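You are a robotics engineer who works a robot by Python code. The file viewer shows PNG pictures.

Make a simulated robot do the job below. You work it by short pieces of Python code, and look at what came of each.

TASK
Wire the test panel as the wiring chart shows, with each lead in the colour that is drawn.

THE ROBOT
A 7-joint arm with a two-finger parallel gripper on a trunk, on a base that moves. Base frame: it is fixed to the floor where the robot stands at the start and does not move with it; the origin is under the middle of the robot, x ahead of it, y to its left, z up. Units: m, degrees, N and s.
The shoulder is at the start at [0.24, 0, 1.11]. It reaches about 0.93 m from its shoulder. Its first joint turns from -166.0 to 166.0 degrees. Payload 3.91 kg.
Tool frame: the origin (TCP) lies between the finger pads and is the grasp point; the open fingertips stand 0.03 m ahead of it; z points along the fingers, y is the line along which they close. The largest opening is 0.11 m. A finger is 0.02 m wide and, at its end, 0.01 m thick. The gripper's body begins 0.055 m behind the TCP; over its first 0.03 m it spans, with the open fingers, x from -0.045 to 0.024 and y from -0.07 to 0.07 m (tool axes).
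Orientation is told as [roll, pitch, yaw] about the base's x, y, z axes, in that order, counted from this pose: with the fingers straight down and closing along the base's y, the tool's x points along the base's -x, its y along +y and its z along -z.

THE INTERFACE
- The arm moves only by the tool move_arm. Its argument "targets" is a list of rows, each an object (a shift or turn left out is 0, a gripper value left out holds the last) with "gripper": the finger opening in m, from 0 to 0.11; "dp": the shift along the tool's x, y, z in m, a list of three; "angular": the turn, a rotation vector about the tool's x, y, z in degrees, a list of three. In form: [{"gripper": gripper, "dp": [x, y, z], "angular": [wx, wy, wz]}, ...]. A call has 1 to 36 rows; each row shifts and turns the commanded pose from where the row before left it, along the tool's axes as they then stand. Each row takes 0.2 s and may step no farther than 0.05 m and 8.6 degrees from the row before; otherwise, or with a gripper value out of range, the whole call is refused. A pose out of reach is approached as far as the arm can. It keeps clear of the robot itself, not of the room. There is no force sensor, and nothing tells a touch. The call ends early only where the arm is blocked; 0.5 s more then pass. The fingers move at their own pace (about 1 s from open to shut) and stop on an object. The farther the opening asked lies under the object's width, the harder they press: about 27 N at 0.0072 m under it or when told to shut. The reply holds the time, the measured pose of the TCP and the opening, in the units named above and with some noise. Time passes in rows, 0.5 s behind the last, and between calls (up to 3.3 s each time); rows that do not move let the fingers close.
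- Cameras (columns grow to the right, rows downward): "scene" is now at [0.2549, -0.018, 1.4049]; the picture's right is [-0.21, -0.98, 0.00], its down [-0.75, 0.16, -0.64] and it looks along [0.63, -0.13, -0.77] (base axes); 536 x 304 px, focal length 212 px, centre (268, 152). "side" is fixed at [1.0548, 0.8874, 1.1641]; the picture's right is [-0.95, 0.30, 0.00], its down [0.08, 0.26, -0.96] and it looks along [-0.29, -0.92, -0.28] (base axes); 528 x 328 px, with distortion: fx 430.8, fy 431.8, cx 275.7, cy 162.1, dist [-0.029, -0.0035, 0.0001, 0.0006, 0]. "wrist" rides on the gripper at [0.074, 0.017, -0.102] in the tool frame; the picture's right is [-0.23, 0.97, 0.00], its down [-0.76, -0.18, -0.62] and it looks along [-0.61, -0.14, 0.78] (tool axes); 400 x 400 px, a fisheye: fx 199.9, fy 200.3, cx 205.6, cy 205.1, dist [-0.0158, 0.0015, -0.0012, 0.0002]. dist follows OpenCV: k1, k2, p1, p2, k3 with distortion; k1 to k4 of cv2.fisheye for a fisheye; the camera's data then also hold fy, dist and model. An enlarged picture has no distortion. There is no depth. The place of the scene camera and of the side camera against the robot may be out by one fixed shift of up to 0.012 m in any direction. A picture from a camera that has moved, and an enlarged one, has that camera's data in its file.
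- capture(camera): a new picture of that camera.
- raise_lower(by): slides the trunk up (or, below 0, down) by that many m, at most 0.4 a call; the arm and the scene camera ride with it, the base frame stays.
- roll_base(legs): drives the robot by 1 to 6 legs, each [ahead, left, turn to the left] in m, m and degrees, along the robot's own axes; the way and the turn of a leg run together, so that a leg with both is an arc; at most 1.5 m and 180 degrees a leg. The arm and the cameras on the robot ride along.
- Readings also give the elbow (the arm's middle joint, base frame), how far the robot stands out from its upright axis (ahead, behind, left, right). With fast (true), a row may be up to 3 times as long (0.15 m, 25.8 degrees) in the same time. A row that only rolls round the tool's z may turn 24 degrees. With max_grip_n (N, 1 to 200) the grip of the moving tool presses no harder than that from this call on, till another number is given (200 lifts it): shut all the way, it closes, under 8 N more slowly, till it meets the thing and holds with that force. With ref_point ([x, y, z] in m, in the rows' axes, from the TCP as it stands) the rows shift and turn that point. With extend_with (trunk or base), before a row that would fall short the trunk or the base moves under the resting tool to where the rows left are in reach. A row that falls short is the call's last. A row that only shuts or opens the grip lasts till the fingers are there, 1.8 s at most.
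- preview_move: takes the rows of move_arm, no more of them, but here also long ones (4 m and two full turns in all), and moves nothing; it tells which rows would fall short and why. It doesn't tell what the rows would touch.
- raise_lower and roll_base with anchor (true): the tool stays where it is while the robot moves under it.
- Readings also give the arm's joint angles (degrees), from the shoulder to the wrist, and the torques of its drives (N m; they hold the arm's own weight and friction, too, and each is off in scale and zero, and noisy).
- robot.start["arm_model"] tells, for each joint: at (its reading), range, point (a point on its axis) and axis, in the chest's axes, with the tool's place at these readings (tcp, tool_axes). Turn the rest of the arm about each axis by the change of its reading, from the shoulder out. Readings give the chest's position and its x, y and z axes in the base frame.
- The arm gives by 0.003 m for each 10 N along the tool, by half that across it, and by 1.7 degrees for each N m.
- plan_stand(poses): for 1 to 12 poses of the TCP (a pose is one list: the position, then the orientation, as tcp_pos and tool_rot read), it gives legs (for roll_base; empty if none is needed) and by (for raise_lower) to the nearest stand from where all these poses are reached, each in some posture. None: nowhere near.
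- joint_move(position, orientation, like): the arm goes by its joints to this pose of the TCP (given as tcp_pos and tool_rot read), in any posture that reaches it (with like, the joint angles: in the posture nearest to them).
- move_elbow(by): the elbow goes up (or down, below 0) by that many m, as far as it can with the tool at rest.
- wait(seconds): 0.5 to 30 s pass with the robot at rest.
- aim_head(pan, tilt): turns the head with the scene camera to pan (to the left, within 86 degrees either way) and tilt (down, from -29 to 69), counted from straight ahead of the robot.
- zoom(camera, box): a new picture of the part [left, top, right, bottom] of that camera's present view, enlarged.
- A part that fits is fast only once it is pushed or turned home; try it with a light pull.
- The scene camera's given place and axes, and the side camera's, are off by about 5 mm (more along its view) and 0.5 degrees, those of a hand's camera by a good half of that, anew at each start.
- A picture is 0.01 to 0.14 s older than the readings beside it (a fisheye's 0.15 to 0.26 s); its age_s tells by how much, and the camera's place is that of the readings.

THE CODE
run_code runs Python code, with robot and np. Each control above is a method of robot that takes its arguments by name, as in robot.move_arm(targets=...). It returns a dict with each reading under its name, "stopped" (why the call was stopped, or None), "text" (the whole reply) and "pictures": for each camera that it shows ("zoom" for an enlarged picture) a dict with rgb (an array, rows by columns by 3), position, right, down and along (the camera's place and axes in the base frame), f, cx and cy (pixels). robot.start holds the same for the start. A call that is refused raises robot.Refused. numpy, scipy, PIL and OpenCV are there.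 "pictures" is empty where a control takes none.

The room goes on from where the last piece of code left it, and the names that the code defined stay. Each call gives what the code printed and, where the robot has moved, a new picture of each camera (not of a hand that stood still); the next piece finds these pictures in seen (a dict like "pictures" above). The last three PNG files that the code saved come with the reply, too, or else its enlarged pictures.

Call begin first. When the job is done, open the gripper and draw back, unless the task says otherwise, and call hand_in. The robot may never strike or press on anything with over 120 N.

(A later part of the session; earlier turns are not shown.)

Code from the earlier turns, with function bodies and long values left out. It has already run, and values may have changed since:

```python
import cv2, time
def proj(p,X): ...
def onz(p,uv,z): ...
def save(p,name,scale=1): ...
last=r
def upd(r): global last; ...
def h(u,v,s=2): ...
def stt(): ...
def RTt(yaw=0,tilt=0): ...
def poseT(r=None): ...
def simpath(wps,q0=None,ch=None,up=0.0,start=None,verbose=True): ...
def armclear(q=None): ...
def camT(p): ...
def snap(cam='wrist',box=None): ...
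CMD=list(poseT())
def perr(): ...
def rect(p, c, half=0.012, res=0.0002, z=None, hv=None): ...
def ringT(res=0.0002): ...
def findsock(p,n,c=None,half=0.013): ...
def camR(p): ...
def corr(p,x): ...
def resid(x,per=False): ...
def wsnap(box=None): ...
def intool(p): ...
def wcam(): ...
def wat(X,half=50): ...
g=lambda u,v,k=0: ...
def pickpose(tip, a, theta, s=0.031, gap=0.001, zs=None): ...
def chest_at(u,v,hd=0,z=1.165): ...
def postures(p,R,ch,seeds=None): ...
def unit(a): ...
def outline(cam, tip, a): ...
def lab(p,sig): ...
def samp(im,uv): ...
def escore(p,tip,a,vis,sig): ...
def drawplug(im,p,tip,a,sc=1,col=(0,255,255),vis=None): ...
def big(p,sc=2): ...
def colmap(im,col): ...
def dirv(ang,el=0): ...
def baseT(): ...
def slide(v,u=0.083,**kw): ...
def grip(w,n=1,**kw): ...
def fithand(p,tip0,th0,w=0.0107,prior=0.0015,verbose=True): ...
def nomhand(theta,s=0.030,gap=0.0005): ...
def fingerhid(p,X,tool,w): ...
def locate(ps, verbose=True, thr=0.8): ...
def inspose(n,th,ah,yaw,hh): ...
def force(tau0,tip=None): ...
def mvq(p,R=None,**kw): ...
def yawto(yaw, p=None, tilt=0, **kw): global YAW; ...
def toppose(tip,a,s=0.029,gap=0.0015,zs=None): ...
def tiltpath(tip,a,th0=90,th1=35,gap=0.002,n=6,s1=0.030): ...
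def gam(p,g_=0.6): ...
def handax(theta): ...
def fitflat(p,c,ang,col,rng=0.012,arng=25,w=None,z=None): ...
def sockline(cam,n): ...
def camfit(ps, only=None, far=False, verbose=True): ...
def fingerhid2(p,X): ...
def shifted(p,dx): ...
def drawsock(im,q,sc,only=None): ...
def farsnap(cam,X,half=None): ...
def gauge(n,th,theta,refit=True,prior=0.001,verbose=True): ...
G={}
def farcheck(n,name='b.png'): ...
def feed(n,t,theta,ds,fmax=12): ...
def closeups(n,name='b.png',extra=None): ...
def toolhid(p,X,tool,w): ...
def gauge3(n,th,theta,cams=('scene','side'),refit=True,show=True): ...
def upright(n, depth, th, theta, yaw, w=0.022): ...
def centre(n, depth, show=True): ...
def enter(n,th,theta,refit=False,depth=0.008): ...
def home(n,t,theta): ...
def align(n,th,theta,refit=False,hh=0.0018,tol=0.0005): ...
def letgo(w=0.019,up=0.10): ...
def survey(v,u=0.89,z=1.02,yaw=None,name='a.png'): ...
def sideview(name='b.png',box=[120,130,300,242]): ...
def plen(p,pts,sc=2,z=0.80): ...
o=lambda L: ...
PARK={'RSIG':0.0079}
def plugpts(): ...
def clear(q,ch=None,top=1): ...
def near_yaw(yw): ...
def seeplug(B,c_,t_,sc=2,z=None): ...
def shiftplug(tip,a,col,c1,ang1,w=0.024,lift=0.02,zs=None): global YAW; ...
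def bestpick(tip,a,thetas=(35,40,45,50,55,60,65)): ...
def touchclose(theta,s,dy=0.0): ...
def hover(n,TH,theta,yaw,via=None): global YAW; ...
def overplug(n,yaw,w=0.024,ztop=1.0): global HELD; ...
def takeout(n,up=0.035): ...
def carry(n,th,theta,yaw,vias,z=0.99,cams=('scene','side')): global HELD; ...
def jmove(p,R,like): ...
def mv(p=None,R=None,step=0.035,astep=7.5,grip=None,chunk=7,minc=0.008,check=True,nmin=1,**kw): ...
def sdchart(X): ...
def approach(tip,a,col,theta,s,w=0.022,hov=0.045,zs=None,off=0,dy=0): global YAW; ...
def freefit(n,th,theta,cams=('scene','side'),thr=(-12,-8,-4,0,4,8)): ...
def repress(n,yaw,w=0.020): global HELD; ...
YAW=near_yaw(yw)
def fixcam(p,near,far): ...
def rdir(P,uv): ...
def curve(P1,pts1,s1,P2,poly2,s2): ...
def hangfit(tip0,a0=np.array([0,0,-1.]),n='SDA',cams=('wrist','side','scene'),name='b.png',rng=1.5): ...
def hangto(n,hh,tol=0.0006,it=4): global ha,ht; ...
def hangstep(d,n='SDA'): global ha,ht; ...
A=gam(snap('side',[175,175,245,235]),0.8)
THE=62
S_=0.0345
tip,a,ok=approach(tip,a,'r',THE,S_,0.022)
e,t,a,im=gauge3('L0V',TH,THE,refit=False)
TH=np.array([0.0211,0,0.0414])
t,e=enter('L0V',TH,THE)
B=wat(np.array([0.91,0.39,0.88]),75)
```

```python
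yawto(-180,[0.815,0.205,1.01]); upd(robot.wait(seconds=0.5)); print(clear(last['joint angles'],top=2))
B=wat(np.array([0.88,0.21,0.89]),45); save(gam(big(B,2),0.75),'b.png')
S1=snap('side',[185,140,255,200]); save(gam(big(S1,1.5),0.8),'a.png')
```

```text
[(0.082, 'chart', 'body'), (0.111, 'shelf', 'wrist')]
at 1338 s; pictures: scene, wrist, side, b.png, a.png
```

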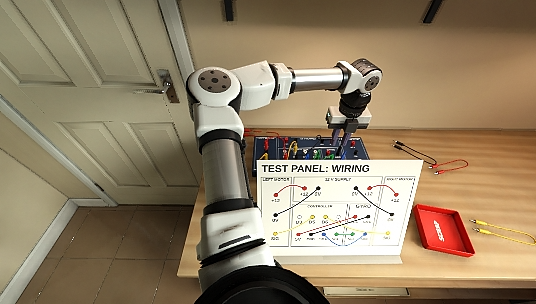

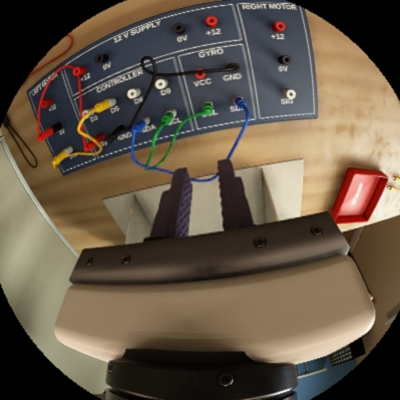

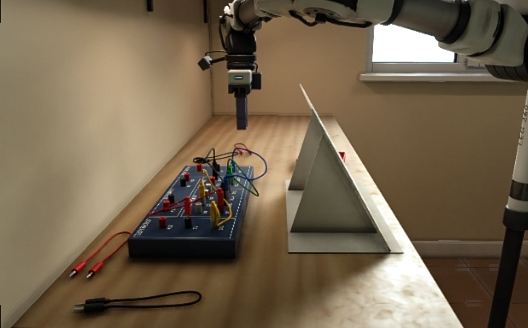

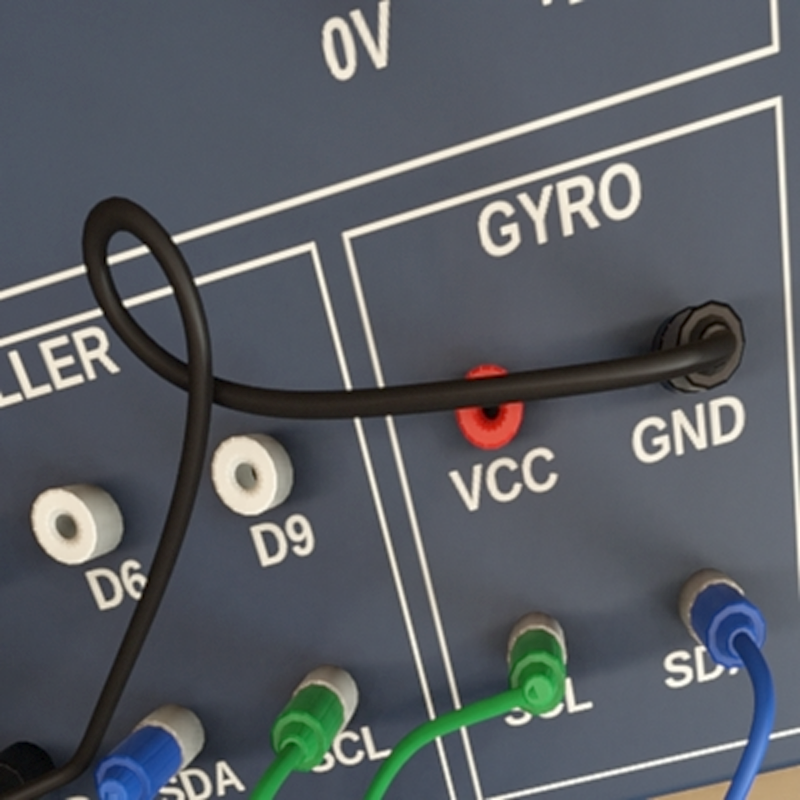

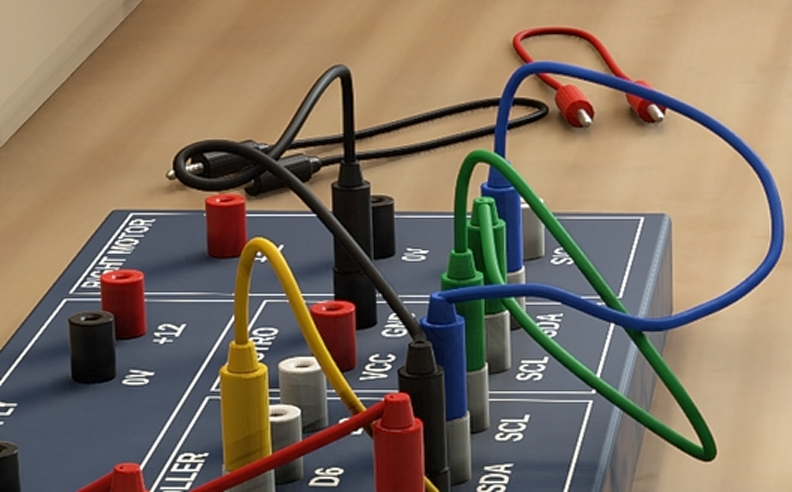

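```python
mv([0.86,0.36,1.02]); overplug('L0V',-355); stt()
th,THE=takeout('L0V'); HELD=None
mv([0.896,0.44,1.0],step=0.025); ims=[]
for yw,p_ in ((-320,[0.84,0.43,1.03]),(-280,[0.805,0.36,1.04]),(-245,[0.815,0.28,1.04]),(-220,[0.85,0.215,1.02])):
    yawto(yw,p_,step=0.02); upd(robot.wait(seconds=0.5)); ims.append(gam(snap('side',[150,110,290,240]),0.8)[:,70:460])
save(np.hstack(ims),'a.png',1.0); stt()
```

```text
tip-socket mm [-1.   0.9 22.5] axis [-0.003 -0.004 -1.   ] camfix [-0.8  0.9 -1.3] 0.40
tip-socket mm [-1.3  1.4 -6.6] axis [-0.003 -0.002 -1.   ] camfix [-1.   0.3 -1.1] 0.41
tip-socket mm [ 0.6 -0.1 -7.9] axis [-0.004 -0.002 -1.   ] camfix [0.8 0.7 0.7] 0.40
t 1350.7 T tcp [0.8971 0.4409 0.9017] z [-0.003 -0.002 -1.   ] x [-0.996 -0.091  0.003] w 0.0238 q [-42.3, 88.8, 96.9, 84.8, 90.3, 83.1, 132.0] elb [0.612 0.658 1.152] wr [0.898 0.442 1.107]
0.0105 0.0105
tip-socket mm [ 0.4 -0.  -7.9] axis [-0.003 -0.002 -1.   ] camfix [-1.6 -0.5 -2.3] 0.42
pull  [-3.  0. -3.] [-0. -0. -0.] [ 1. -1. -1.] [ 0. -0. -1.] [ 0. -1. -1.]
fithand 0.325 [ 0.5   0.29  0.83 -0.08 -0.04] tip [ 0.0015 -0.0001  0.0541] theta 1.7
from socket [0.0004 0.     0.0536] -> tip [0.0006 0.     0.0562] theta 1.7
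t 1365.8 T tcp [0.851  0.2167 1.0215] z [ 0.002 -0.004 -1.   ] x [ 0.765 -0.644  0.003] w 0.0109 q [-19.5, 104.6, 97.2, 85.0, 74.6, 84.1, -23.9] elb [0.665 0.527 1.254] wr [0.851 0.217 1.227]
at 1366 s; pictures: scene, wrist, side, c.png, a.png
```

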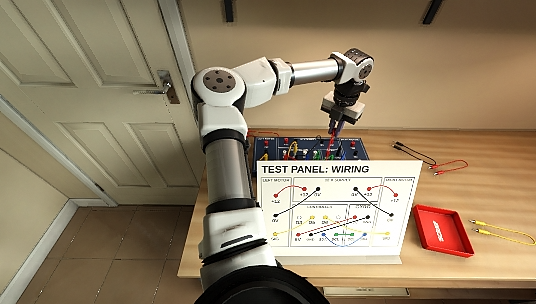

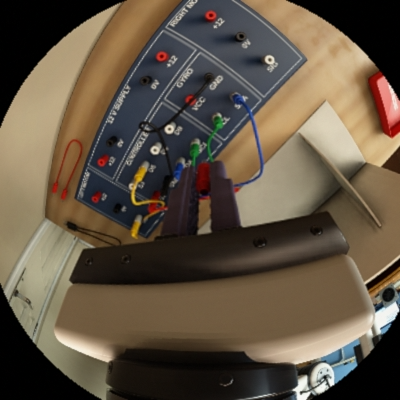

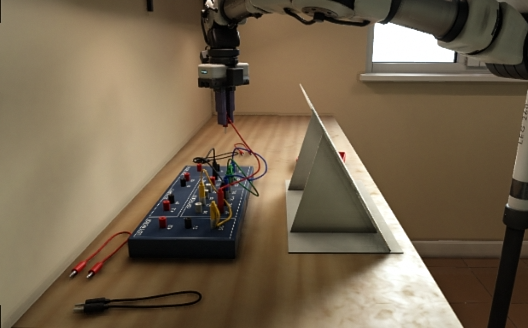

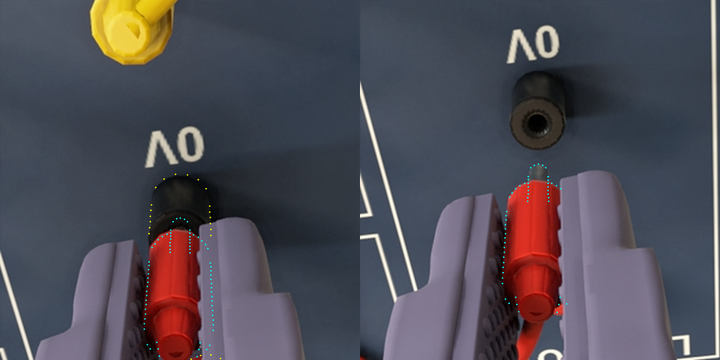

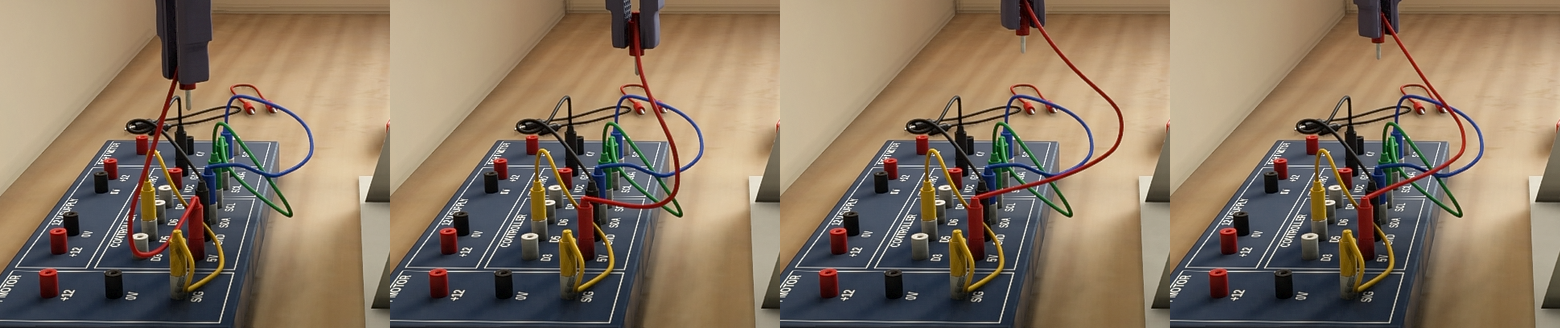

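```python
th=np.array([0.0008,0,0.055]); THE=1.2
pi,Ri=inspose('VCC',th,handax(THE),-212,0.012)
yawto(-212,[0.864,0.203,0.98],step=0.02); 
if armclear()<0.10: upd(robot.move_elbow(by=0.08))
mv([0.864,0.201,pi[2]+0.004],Ri,step=0.015); upd(robot.wait(seconds=0.3)); A=gam(snap('side',[185,140,265,210]),0.8)
mv(pi,Ri,step=0.008); stt()
e,t,a,im=gauge3('VCC',th,THE,refit=False)
print('3-view tip in hand',G['Rt'].T@(G['tipw']-G['Pt']),'theta %.1f'%np.degrees(np.arcsin((G['Rt'].T@G['axw'])[0])))
save(np.hstack([A,gam(snap('side',[185,140,265,210]),0.8)]),'a.png',1.3)
```

```text
Traceback (most recent call last):
  File "code166", line 5, in <module>
    mv([0.864,0.201,pi[2]+0.004],Ri,step=0.015); upd(robot.wait(seconds=0.3)); A=gam(snap('side',[185,140,265,210]),0.8)
                                                     ~~~~~~~~~~^^^^^^^^^^^^^
Refused: 0.3 is not a number from 0.5 to 30
at 1369 s; pictures: scene, wrist, side
```

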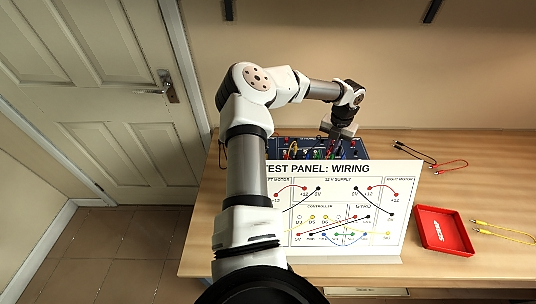

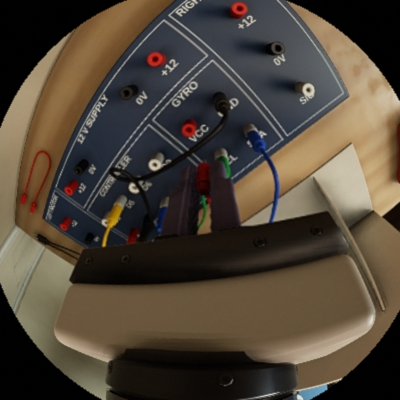

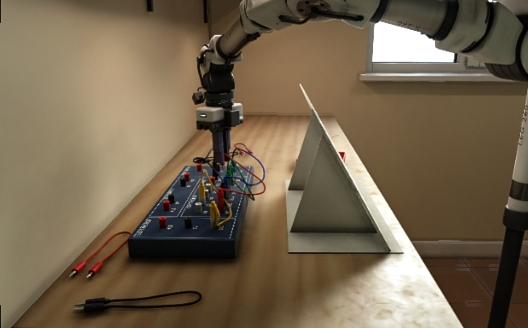

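```python
A=gam(snap('side',[185,140,265,210]),0.8)
mv(pi,Ri,step=0.008); stt()
e,t,a,im=gauge3('VCC',th,THE,refit=False)
print('3-view tip in hand',G['Rt'].T@(G['tipw']-G['Pt']),'theta %.1f'%np.degrees(np.arcsin((G['Rt'].T@G['axw'])[0])))
save(np.hstack([A,gam(snap('side',[185,140,265,210]),0.8)]),'a.png',1.3)
```

```text
t 1370.4 T tcp [0.8892 0.1995 0.9237] z [-0.021  0.007 -1.   ] x [ 0.848 -0.53  -0.021] w 0.0109 q [-8.7, 105.0, 117.5, 72.5, 65.3, 70.6, -23.7] elb [0.671 0.463 1.242] wr [0.893 0.198 1.13 ]
tip-socket mm [-1.3  2.1 13.2] axis [-0.002 -0.002 -1.   ] camfix [ 0.2 -1.3 -1. ] 0.41
  3-view [-1.   1.8 14. ] axis [-0.014  0.005 -1.   ] bias [ 0.3 -0.2  0.8 -0.4] [('scene', 56), ('side', 53)]
3-view tip in hand [0.0012 0.     0.0542] theta 0.4
at 1371 s; pictures: scene, wrist, side, b.png, a.png
```

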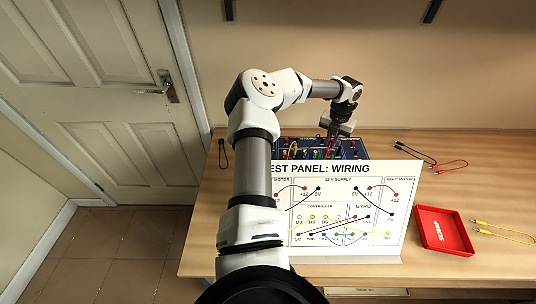

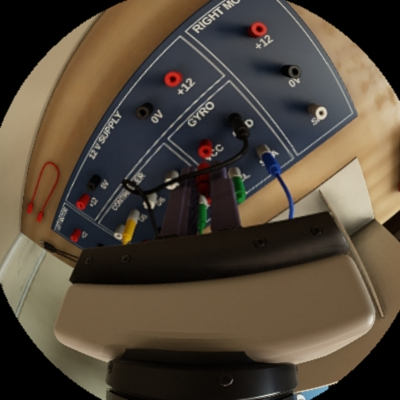

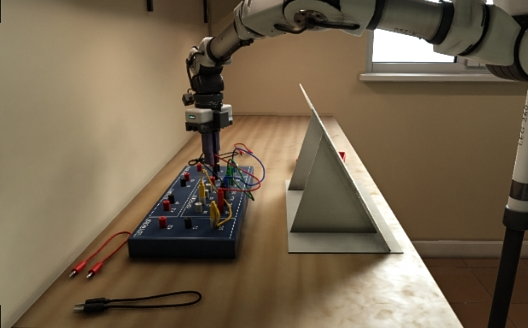

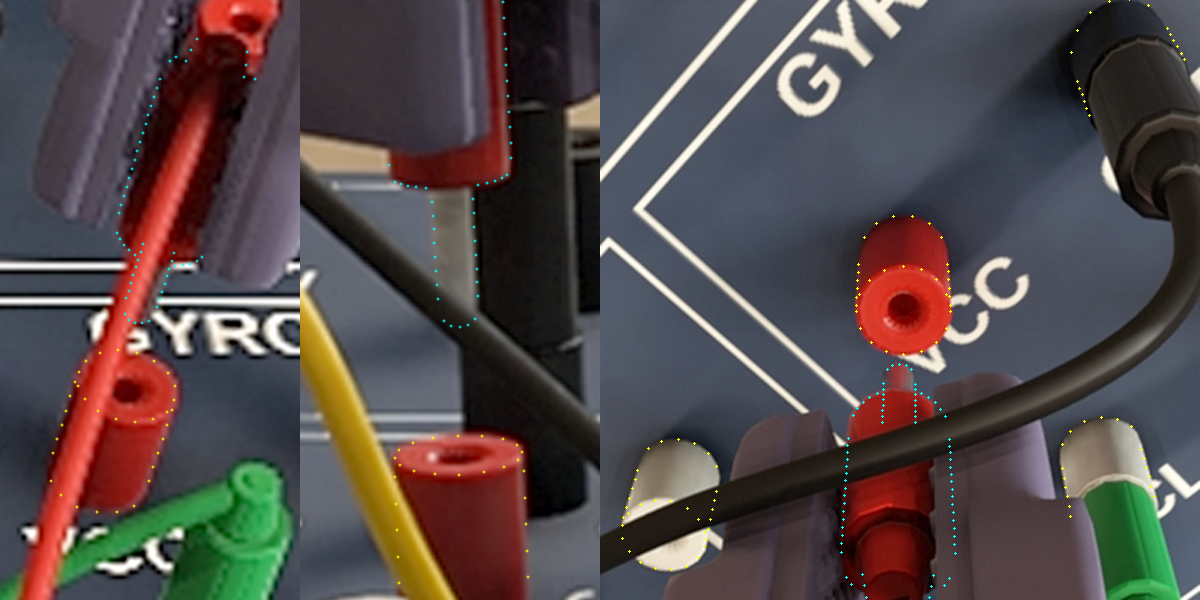

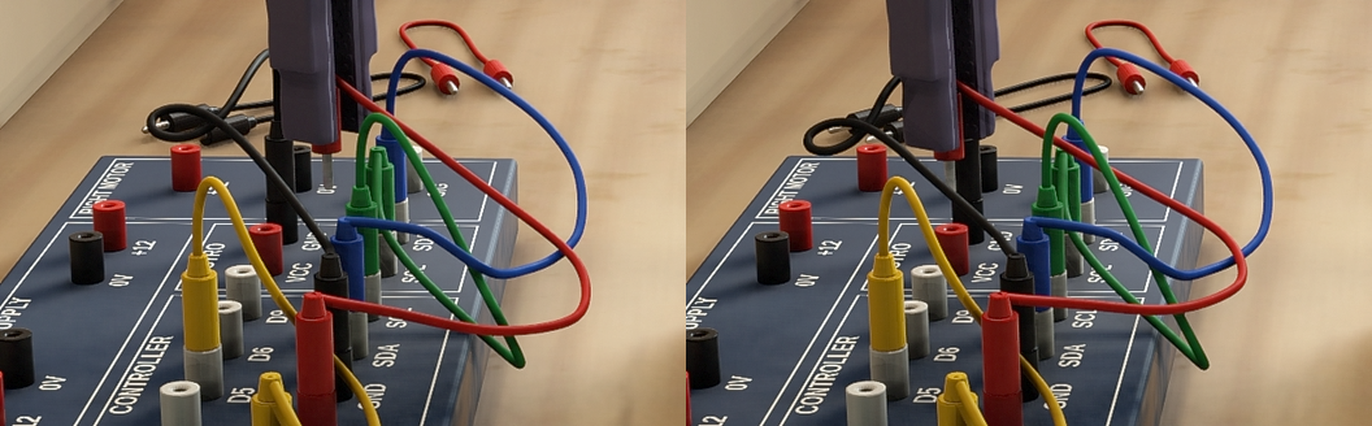

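```python
th=np.array([0.0011,0,0.0543]); THE=0.8
t,e=enter('VCC',th,THE); e=home('VCC',t,THE)
letgo(0.021,0.11); upd(robot.wait(seconds=0.5))
save(gam(big(snap('side',[170,140,280,230]),1.5),0.8),'c.png')
yawto(-180,[0.87,0.27,1.03],tilt=10); upd(robot.wait(seconds=0.5))
B=wat(np.array([0.87,0.27,0.87]),80); save(gam(big(B,2.2),0.75),'b.png')
```

```text
tip-socket mm [-1.   1.9 14.1] axis [-0.008  0.001 -1.   ] camfix [ 0.2 -1.3 -0.8] 0.41
tip-socket mm [ 0.  -0.9  0.8] axis [-0.01   0.001 -1.   ] camfix [-1.  -1.  -0.9] 0.43
tip-socket mm [ 0.7 -0.8  2.4] axis [-0.008 -0.001 -1.   ] camfix [-0.2 -0.4 -0. ] 0.42
tip-socket mm [-0.2  1.1  2.5] axis [-0.009 -0.002 -1.   ] camfix [-0.3 -1.1 -0.9] 0.43
tip-socket mm [0.4 0.  1.5] axis [-0.008 -0.    -1.   ] camfix [-0.3 -1.5 -0.5] 0.42
enter  1:[-0.  0.  0.] 3:[-1. -0.  2.] 5:[-0. -0.  2.]
tip-socket mm [-0.1 -0.1 -4.1] axis [-0.01  -0.001 -1.   ] camfix [ 0.5 -0.4 -0.9] 0.42
tip-socket mm [-0.1  0.  -7.6] axis [-0.003 -0.001 -1.   ] camfix [ 0.1 -1.6 -1.5] 0.42
home  11:3 13:5 15:7 17:8 19:10 21:8 23:12 25:15
tip-socket mm [ -0.2   0.  -16. ] axis [-0.007 -0.002 -1.   ] camfix [-0.8 -0.2  0.3] 0.43
tip-socket mm [ -0.2   0.  -16. ] axis [-0.007 -0.003 -1.   ] camfix [-0.8 -0.3  0.3] 0.43
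light pull -2.4 N, moved 0.0 mm
tip-socket mm [ -0.2  -0.  -15.9] axis [-0.006 -0.003 -1.   ] camfix [-0.8 -0.2  0.4] 0.43
0.0204
at 1396 s; pictures: scene, wrist, side, a.png, c.png, b.png
```

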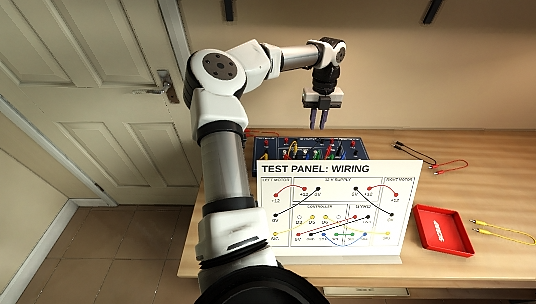

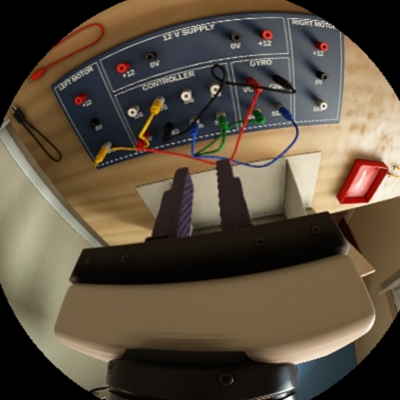

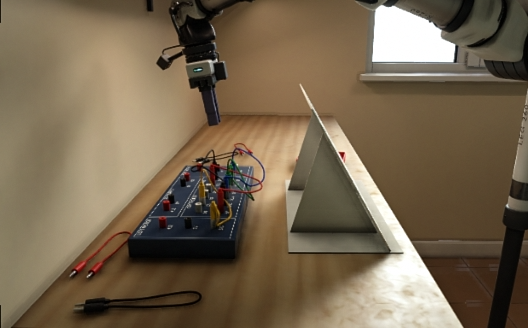

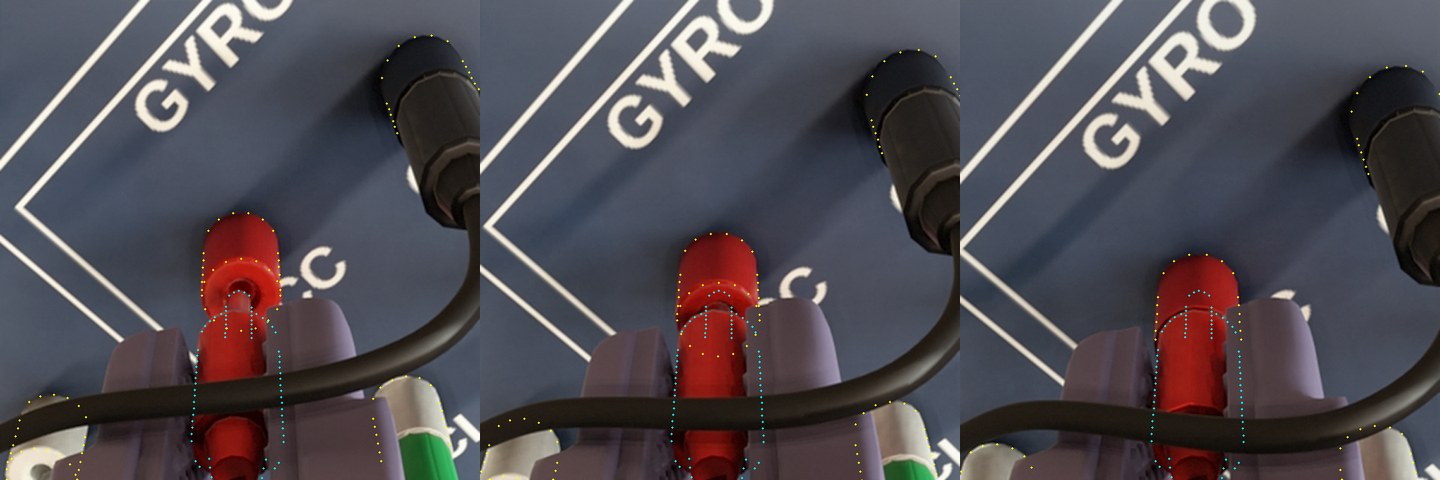

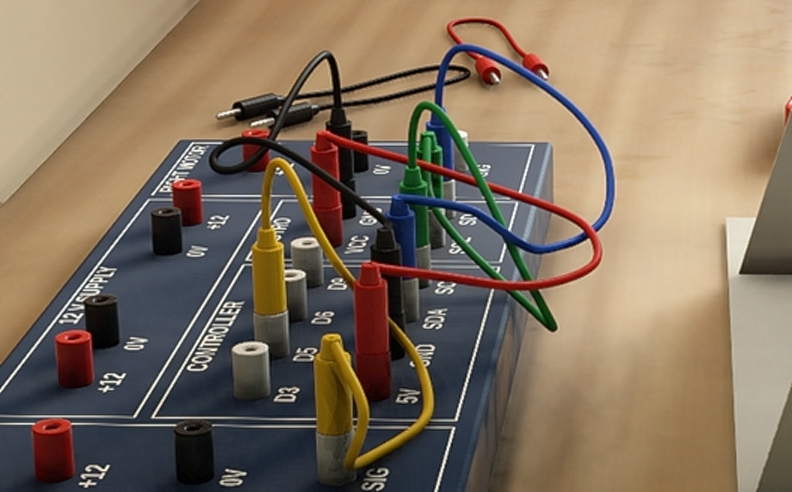

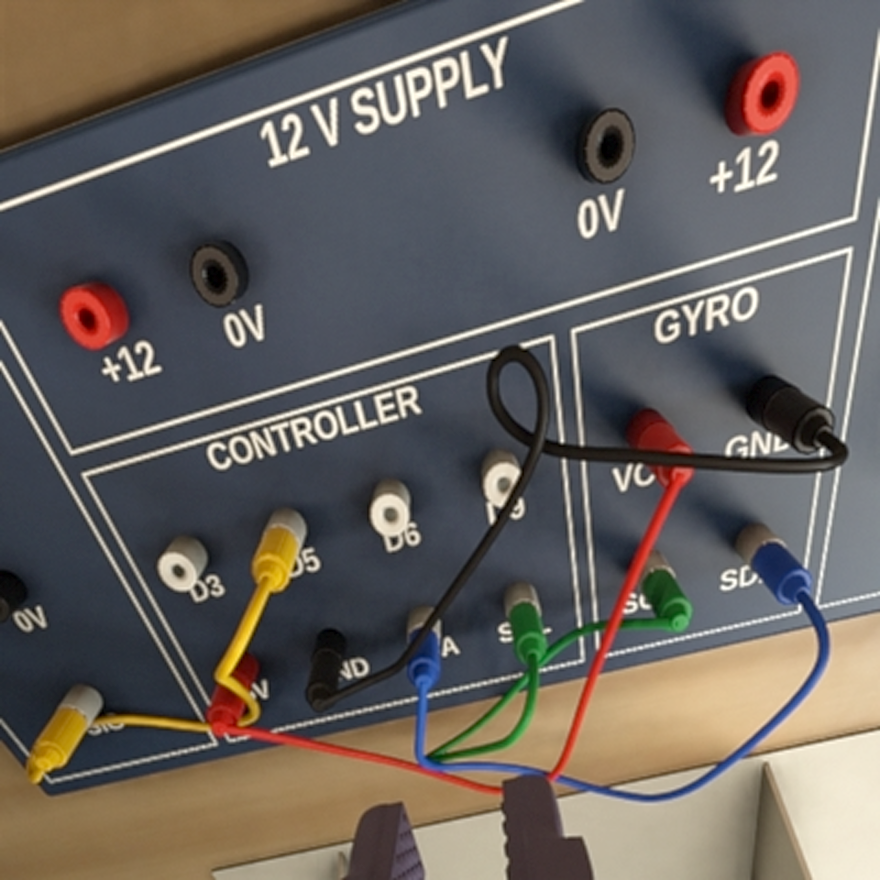

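```python
yawto(-175,[0.89,0.50,1.03]); yawto(-172,[0.92,0.62,0.93]); upd(robot.wait(seconds=0.5)); stt(); print(clear(last['joint angles'],top=2))
B=wat(np.array([0.98,0.63,0.804]),45); save(gam(big(B,2),0.6),'b.png'); sideview('c.png',[60,275,210,328])
```

```text
t 1399.6 T tcp [0.9217 0.6203 0.9305] z [ 0.002 -0.005 -1.   ] x [0.99  0.139 0.002] w 0.0205 q [-50.6, 98.7, 107.2, 71.0, 75.6, 76.7, -25.7] elb [0.574 0.699 1.212] wr [0.921 0.622 1.137]
[(0.06, 'wall', 'cam'), (0.117, 'br1', 'wrist')]
at 1400 s; pictures: scene, wrist, side, b.png, c.png
```

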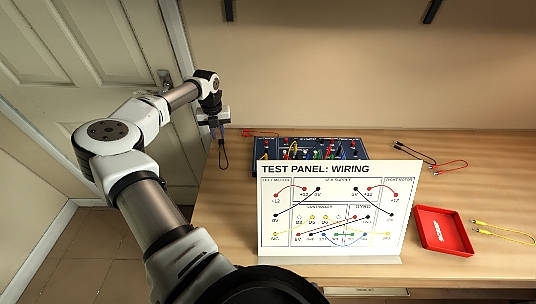

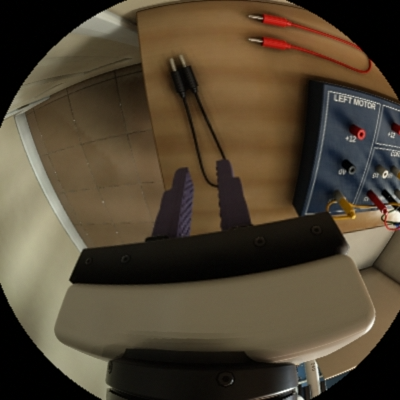

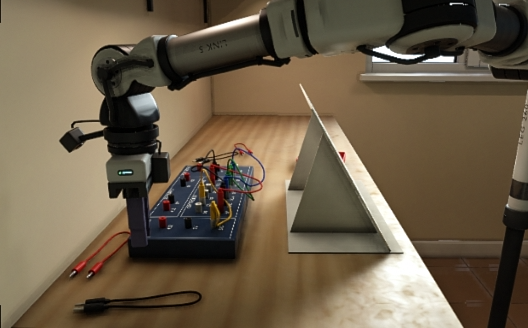

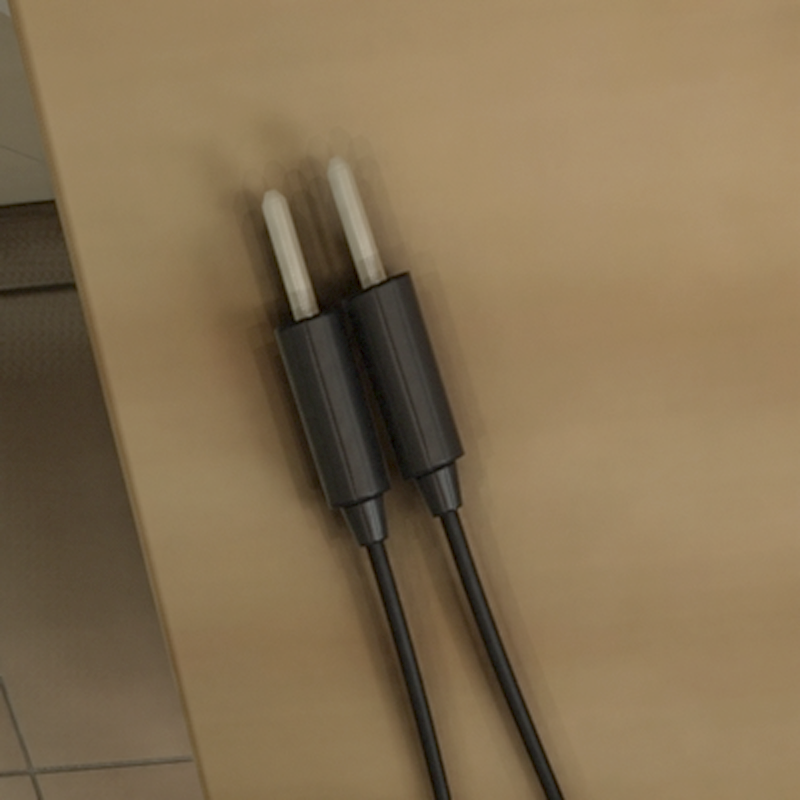

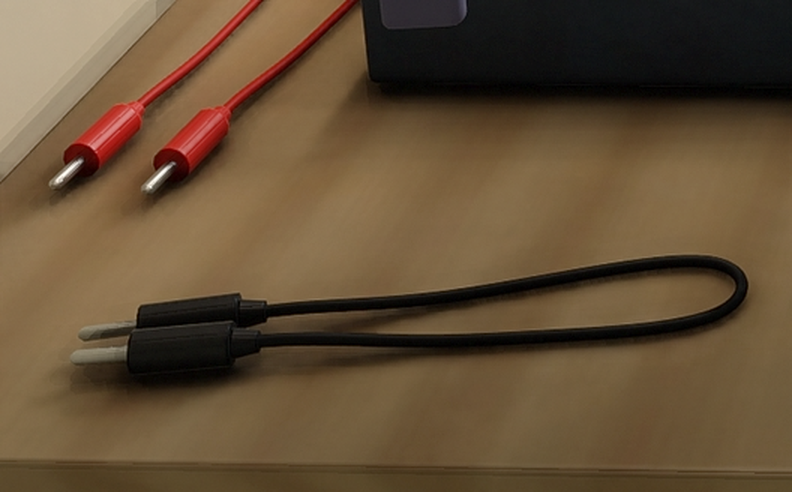

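```python
k1=seeplug(B,(405,375),(336,158)); k2=seeplug(B,(332,410),(271,192))
B2=wat(np.array([0.93,0.625,0.804]),60); save(gam(big(B2,2),0.6),'b.png')
for uv in ((450,512),(555,795),(375,545),(443,795)): print(onz(B,h(*uv),0.801))
```

```text
plug at [0.9953 0.6326 0.804 ] heading 14
plug at [0.9917 0.6458 0.804 ] heading 9
[0.9748 0.6275 0.801 ]
[0.9223 0.6114 0.801 ]
[0.9708 0.642  0.801 ]
[0.9243 0.6351 0.801 ]
at 1400 s; pictures: b.png
```

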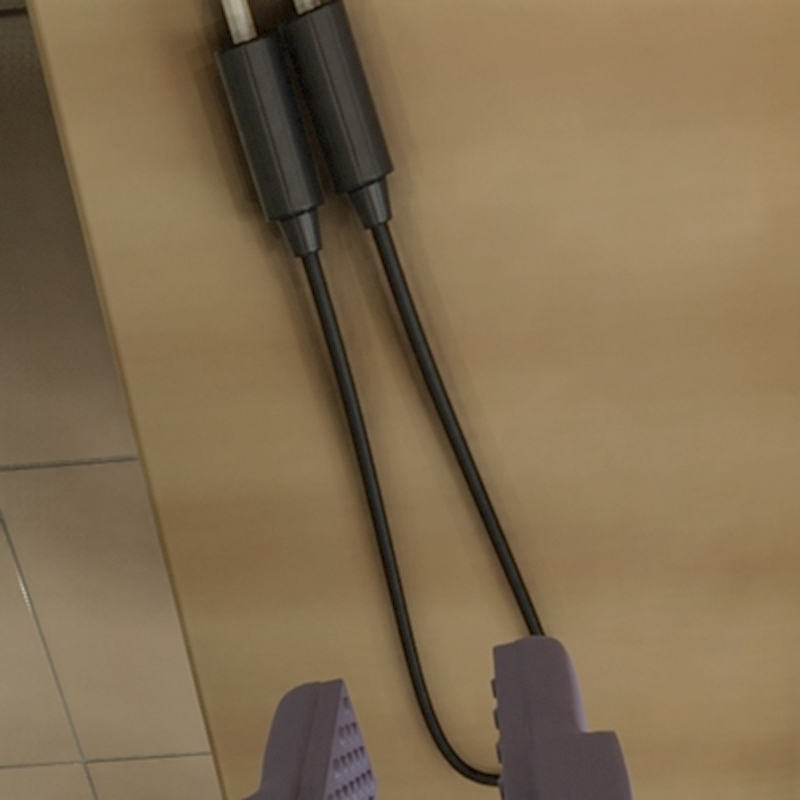

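```python
gp=np.array([0.928,0.6132,0.801])
yawto(-163,gp+[0,0,0.07],grip=0.011); mv(gp+[0,0,0.036],step=0.012); upd(robot.wait(seconds=0.5)); print(perr())
A=wsnap([160,110,250,200]); im=gam(big(A,1.5),0.6)
P_,R_=A['tool']
for s_ in (-0.01,0,0.01,0.02,0.03):
    X=P_+R_@np.array([s_,0,0.03]); X[2]=0.801; u,v=(proj(A,X)[0]+0.5)*1.5; cv2.circle(im,(int(u),int(v)),2,(0,255,255),-1)
save(im,'a.png')
```

```text
(array([0.3, 3.2, 0.8]), array([-0.26, -0.18, -0.2 ]))
at 1402 s; pictures: scene, wrist, side, a.png
```

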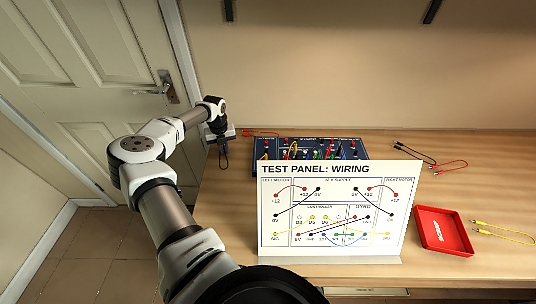

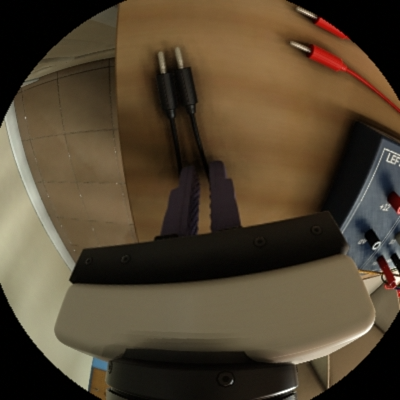

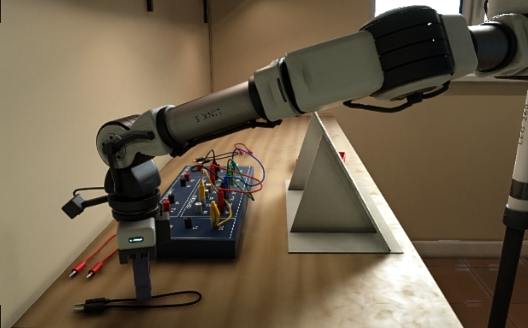

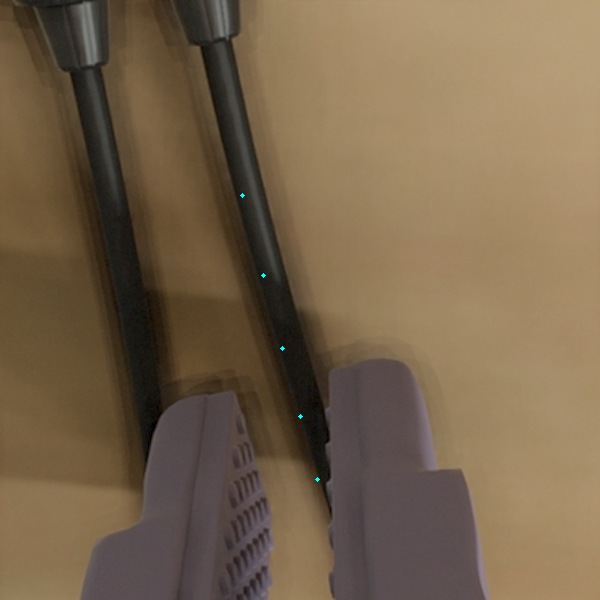

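```python
mvq(CMD[0]+CMD[1][:,1]*0.003+[0,0,0.002]); tau0=np.array(last['joint torques']); s=''
mvq(np.r_[CMD[0][:2],0.832],step=0.004)
for k in range(6):
    mvq(CMD[0]-[0,0,0.001]); F=force(tau0); s+=' %.1f'%F[2]
    if F[2]>3 or poseT()[0][2]<0.8288: break
print(s,poseT()[0]); print(grip(0.0,max_grip_n=12),grip(0.0))
assert 0.0015<last['width']<0.005
mvq(CMD[0]+[0,0,0.004]); yawto(-188,CMD[0]+[-0.005,-0.022,0],step=0.008,minc=0.0); upd(robot.wait(seconds=1.0))
A=gam(wat(np.array([0.97,0.61,0.804]),70),0.6)
mvq(CMD[0]-[0,0,0.002]); print(grip(0.012,max_grip_n=200)); mv(CMD[0]+[0,0,0.06],step=0.02,minc=0.0); upd(robot.wait(seconds=1.0))
B=wat(np.array([0.97,0.61,0.804]),60); save(gam(big(B,2),0.6),'b.png'); save(A,'a.png')
```

```text
0.9 1.1 1.0 3.1 [0.9294 0.6128 0.8301]
0.0026 0.0026
0.0118
at 1413 s; pictures: scene, wrist, side, b.png, a.png
```

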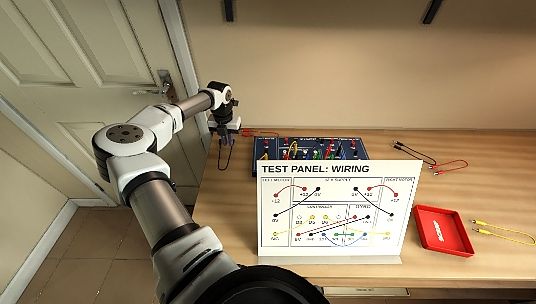

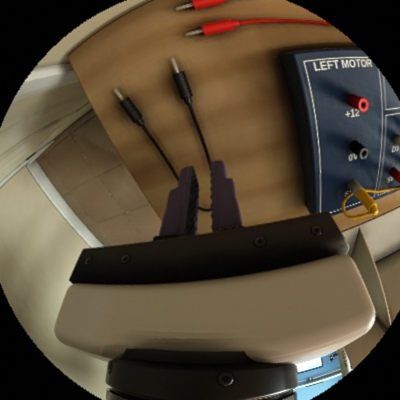

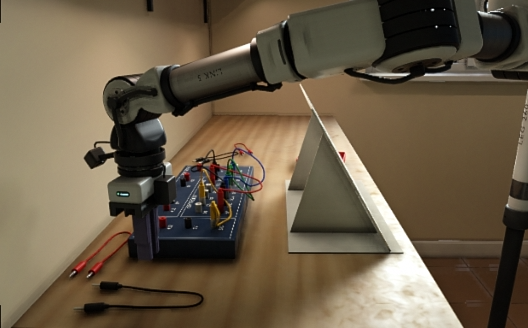

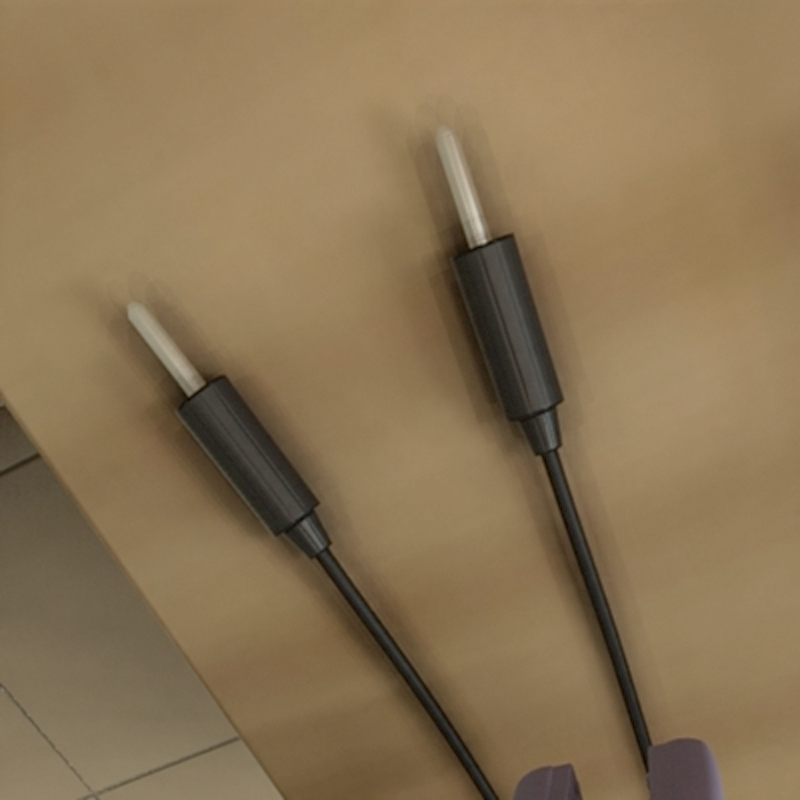

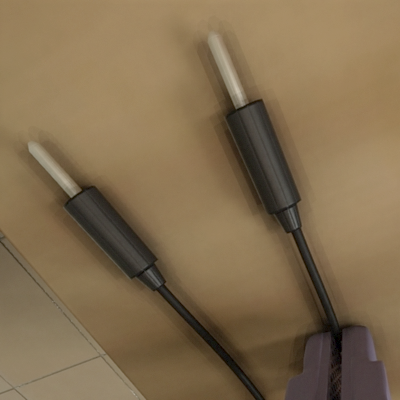

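```python
k1=seeplug(B,(507,328),(443,128)); k2=seeplug(B,(248,455),(131,305))
tip,a=k1; bestpick(tip,a,(40,45,50))
THE=45; S_=0.032
pp,Rp,yw=pickpose(tip,a,THE,s=S_); mv(pp+[-0.02,0,0.09],RTt(near_yaw(yw),-25),grip=0.022)
tip,a,ok=approach(tip,a,'k',THE,S_,0.022); assert ok
TH=touchclose(THE,S_,G['dy']); stt()
```

```text
plug at [0.9932 0.5865 0.804 ] heading -4
plug at [0.9933 0.6432 0.804 ] heading 10
40 -184 (0.029, 'table', 'body') err 0.000 lim 1 [ -53.   97.  131.   89.  163.   20. -100.]
45 -184 (0.031, 'panel', 'body') err 0.000 lim 3 [-49. 101. 135.  88. 148.  17. -92.]
50 -184 (0.034, 'panel', 'body') err 0.000 lim 2 [-43. 106. 142.  85. 130.  12. -82.]
fitflat edge 0.29 tip [1.0225 0.5843 0.804 ] ang -4.1
fitflat edge 0.30 tip [1.0215 0.5845 0.804 ] ang -4.3
force [-0.1  0.2  0.2] (array([-0.5,  0.7, -0.4]), array([-0.27,  0.12, -0.15]))
fitflat edge 0.32 tip [1.0223 0.586  0.804 ] ang -4.0
grasp point off mm [ 0.1 -0.9  1.7] deg 0.3
touch  -0.1 -0.1 -0.1 1.2 1.8 w 0.0105 0.0104
fithand 0.320 [ 0.73  0.22 -0.19 -0.13 -0.16] tip [ 0.0171 -0.0003  0.0492] theta 44.6
fithand 0.401 [ 0.82 -0.09  0.34 -0.04 -0.13] tip [ 0.0173 -0.0002  0.0491] theta 45.7
w 0.0104
TH [0.0171 0.     0.0493] slide mm 0.8
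t 1424.3 T tcp [0.9746 0.592  0.8754] z [ 0.705 -0.055 -0.707] x [ 0.705 -0.053  0.707] w 0.0104 q [-62.1, 88.5, 109.8, 91.5, 126.5, 32.9, -48.8] elb [0.519 0.747 1.143] wr [0.83  0.603 1.02 ]
at 1424 s; pictures: scene, wrist, side, a.png, c.png
```

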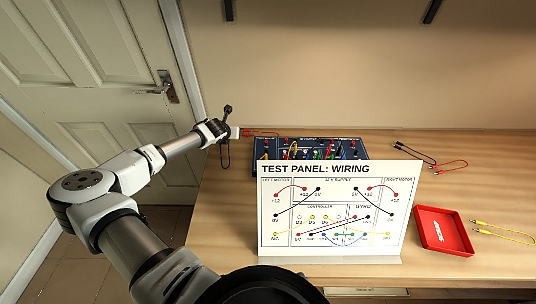

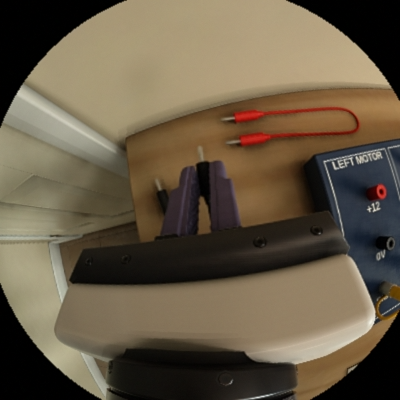

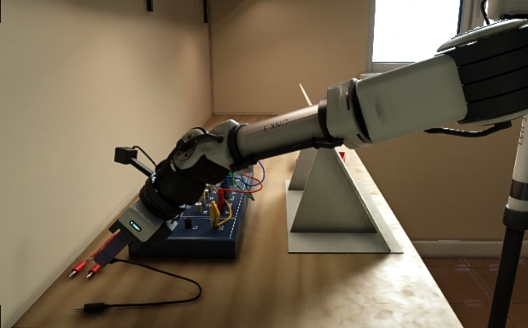

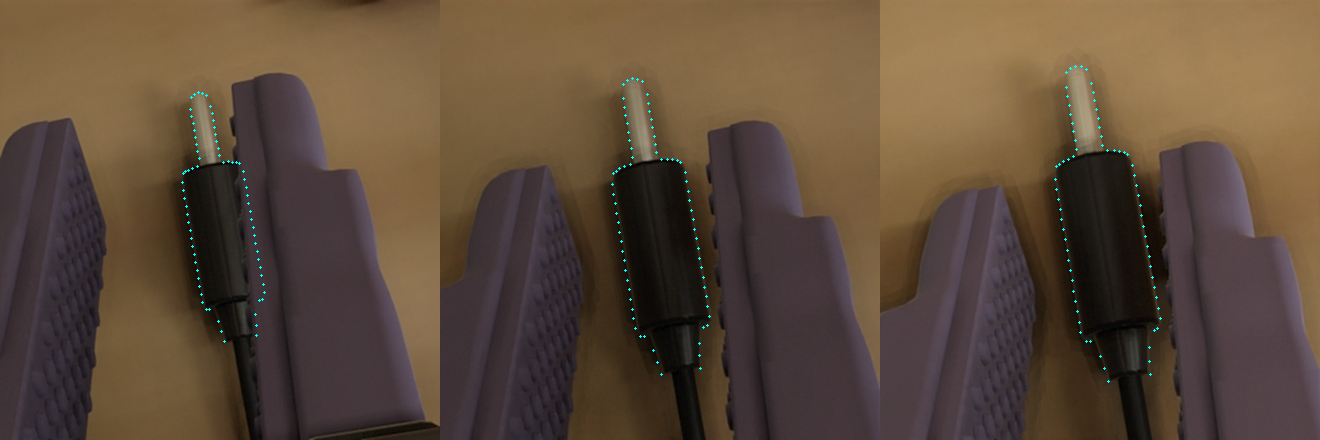

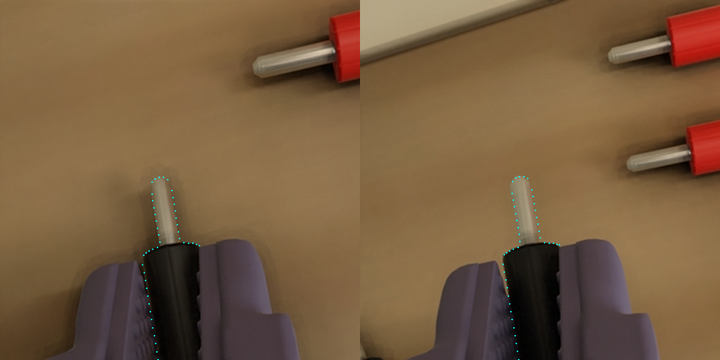

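```python
mv([0.94,0.57,0.94],RTt(YAW,-15),step=0.025)
hover('L0V',TH,THE,-90,via=[0.90,0.52,0.965])
e,t,a,im=gauge3('L0V',TH,THE,refit=False)
print('3-view tip in hand',G['Rt'].T@(G['tipw']-G['Pt']),'theta %.1f'%np.degrees(np.arcsin((G['Rt'].T@G['axw'])[0])))
sideview('c.png',[60,150,300,320])
```

```text
t 1432.4 T tcp [0.8949 0.4645 0.916 ] z [-0.003 -0.707 -0.707] x [-0.     0.707 -0.707] w 0.0104 q [-55.1, 85.1, 99.4, 77.2, 47.5, 66.7, -99.2] elb [0.555 0.714 1.128] wr [0.896 0.611 1.06 ]
[(0.062, 'plugs', 'body'), (0.099, 'plugs', 'neck')]
tip-socket mm [-1.5  3.6 12.2] axis [-0.002 -0.003 -1.   ] camfix [ 0.3  1.9 -1.5] 0.42
  3-view [-1.7  2.7 11.8] axis [-0.002  0.023 -1.   ] bias [-0.2 -0.9 -0.4  0.8] [('scene', 34), ('side', 44)]
3-view tip in hand [ 0.0167 -0.0002  0.0502] theta 46.5
at 1433 s; pictures: scene, wrist, side, b.png, c.png
```

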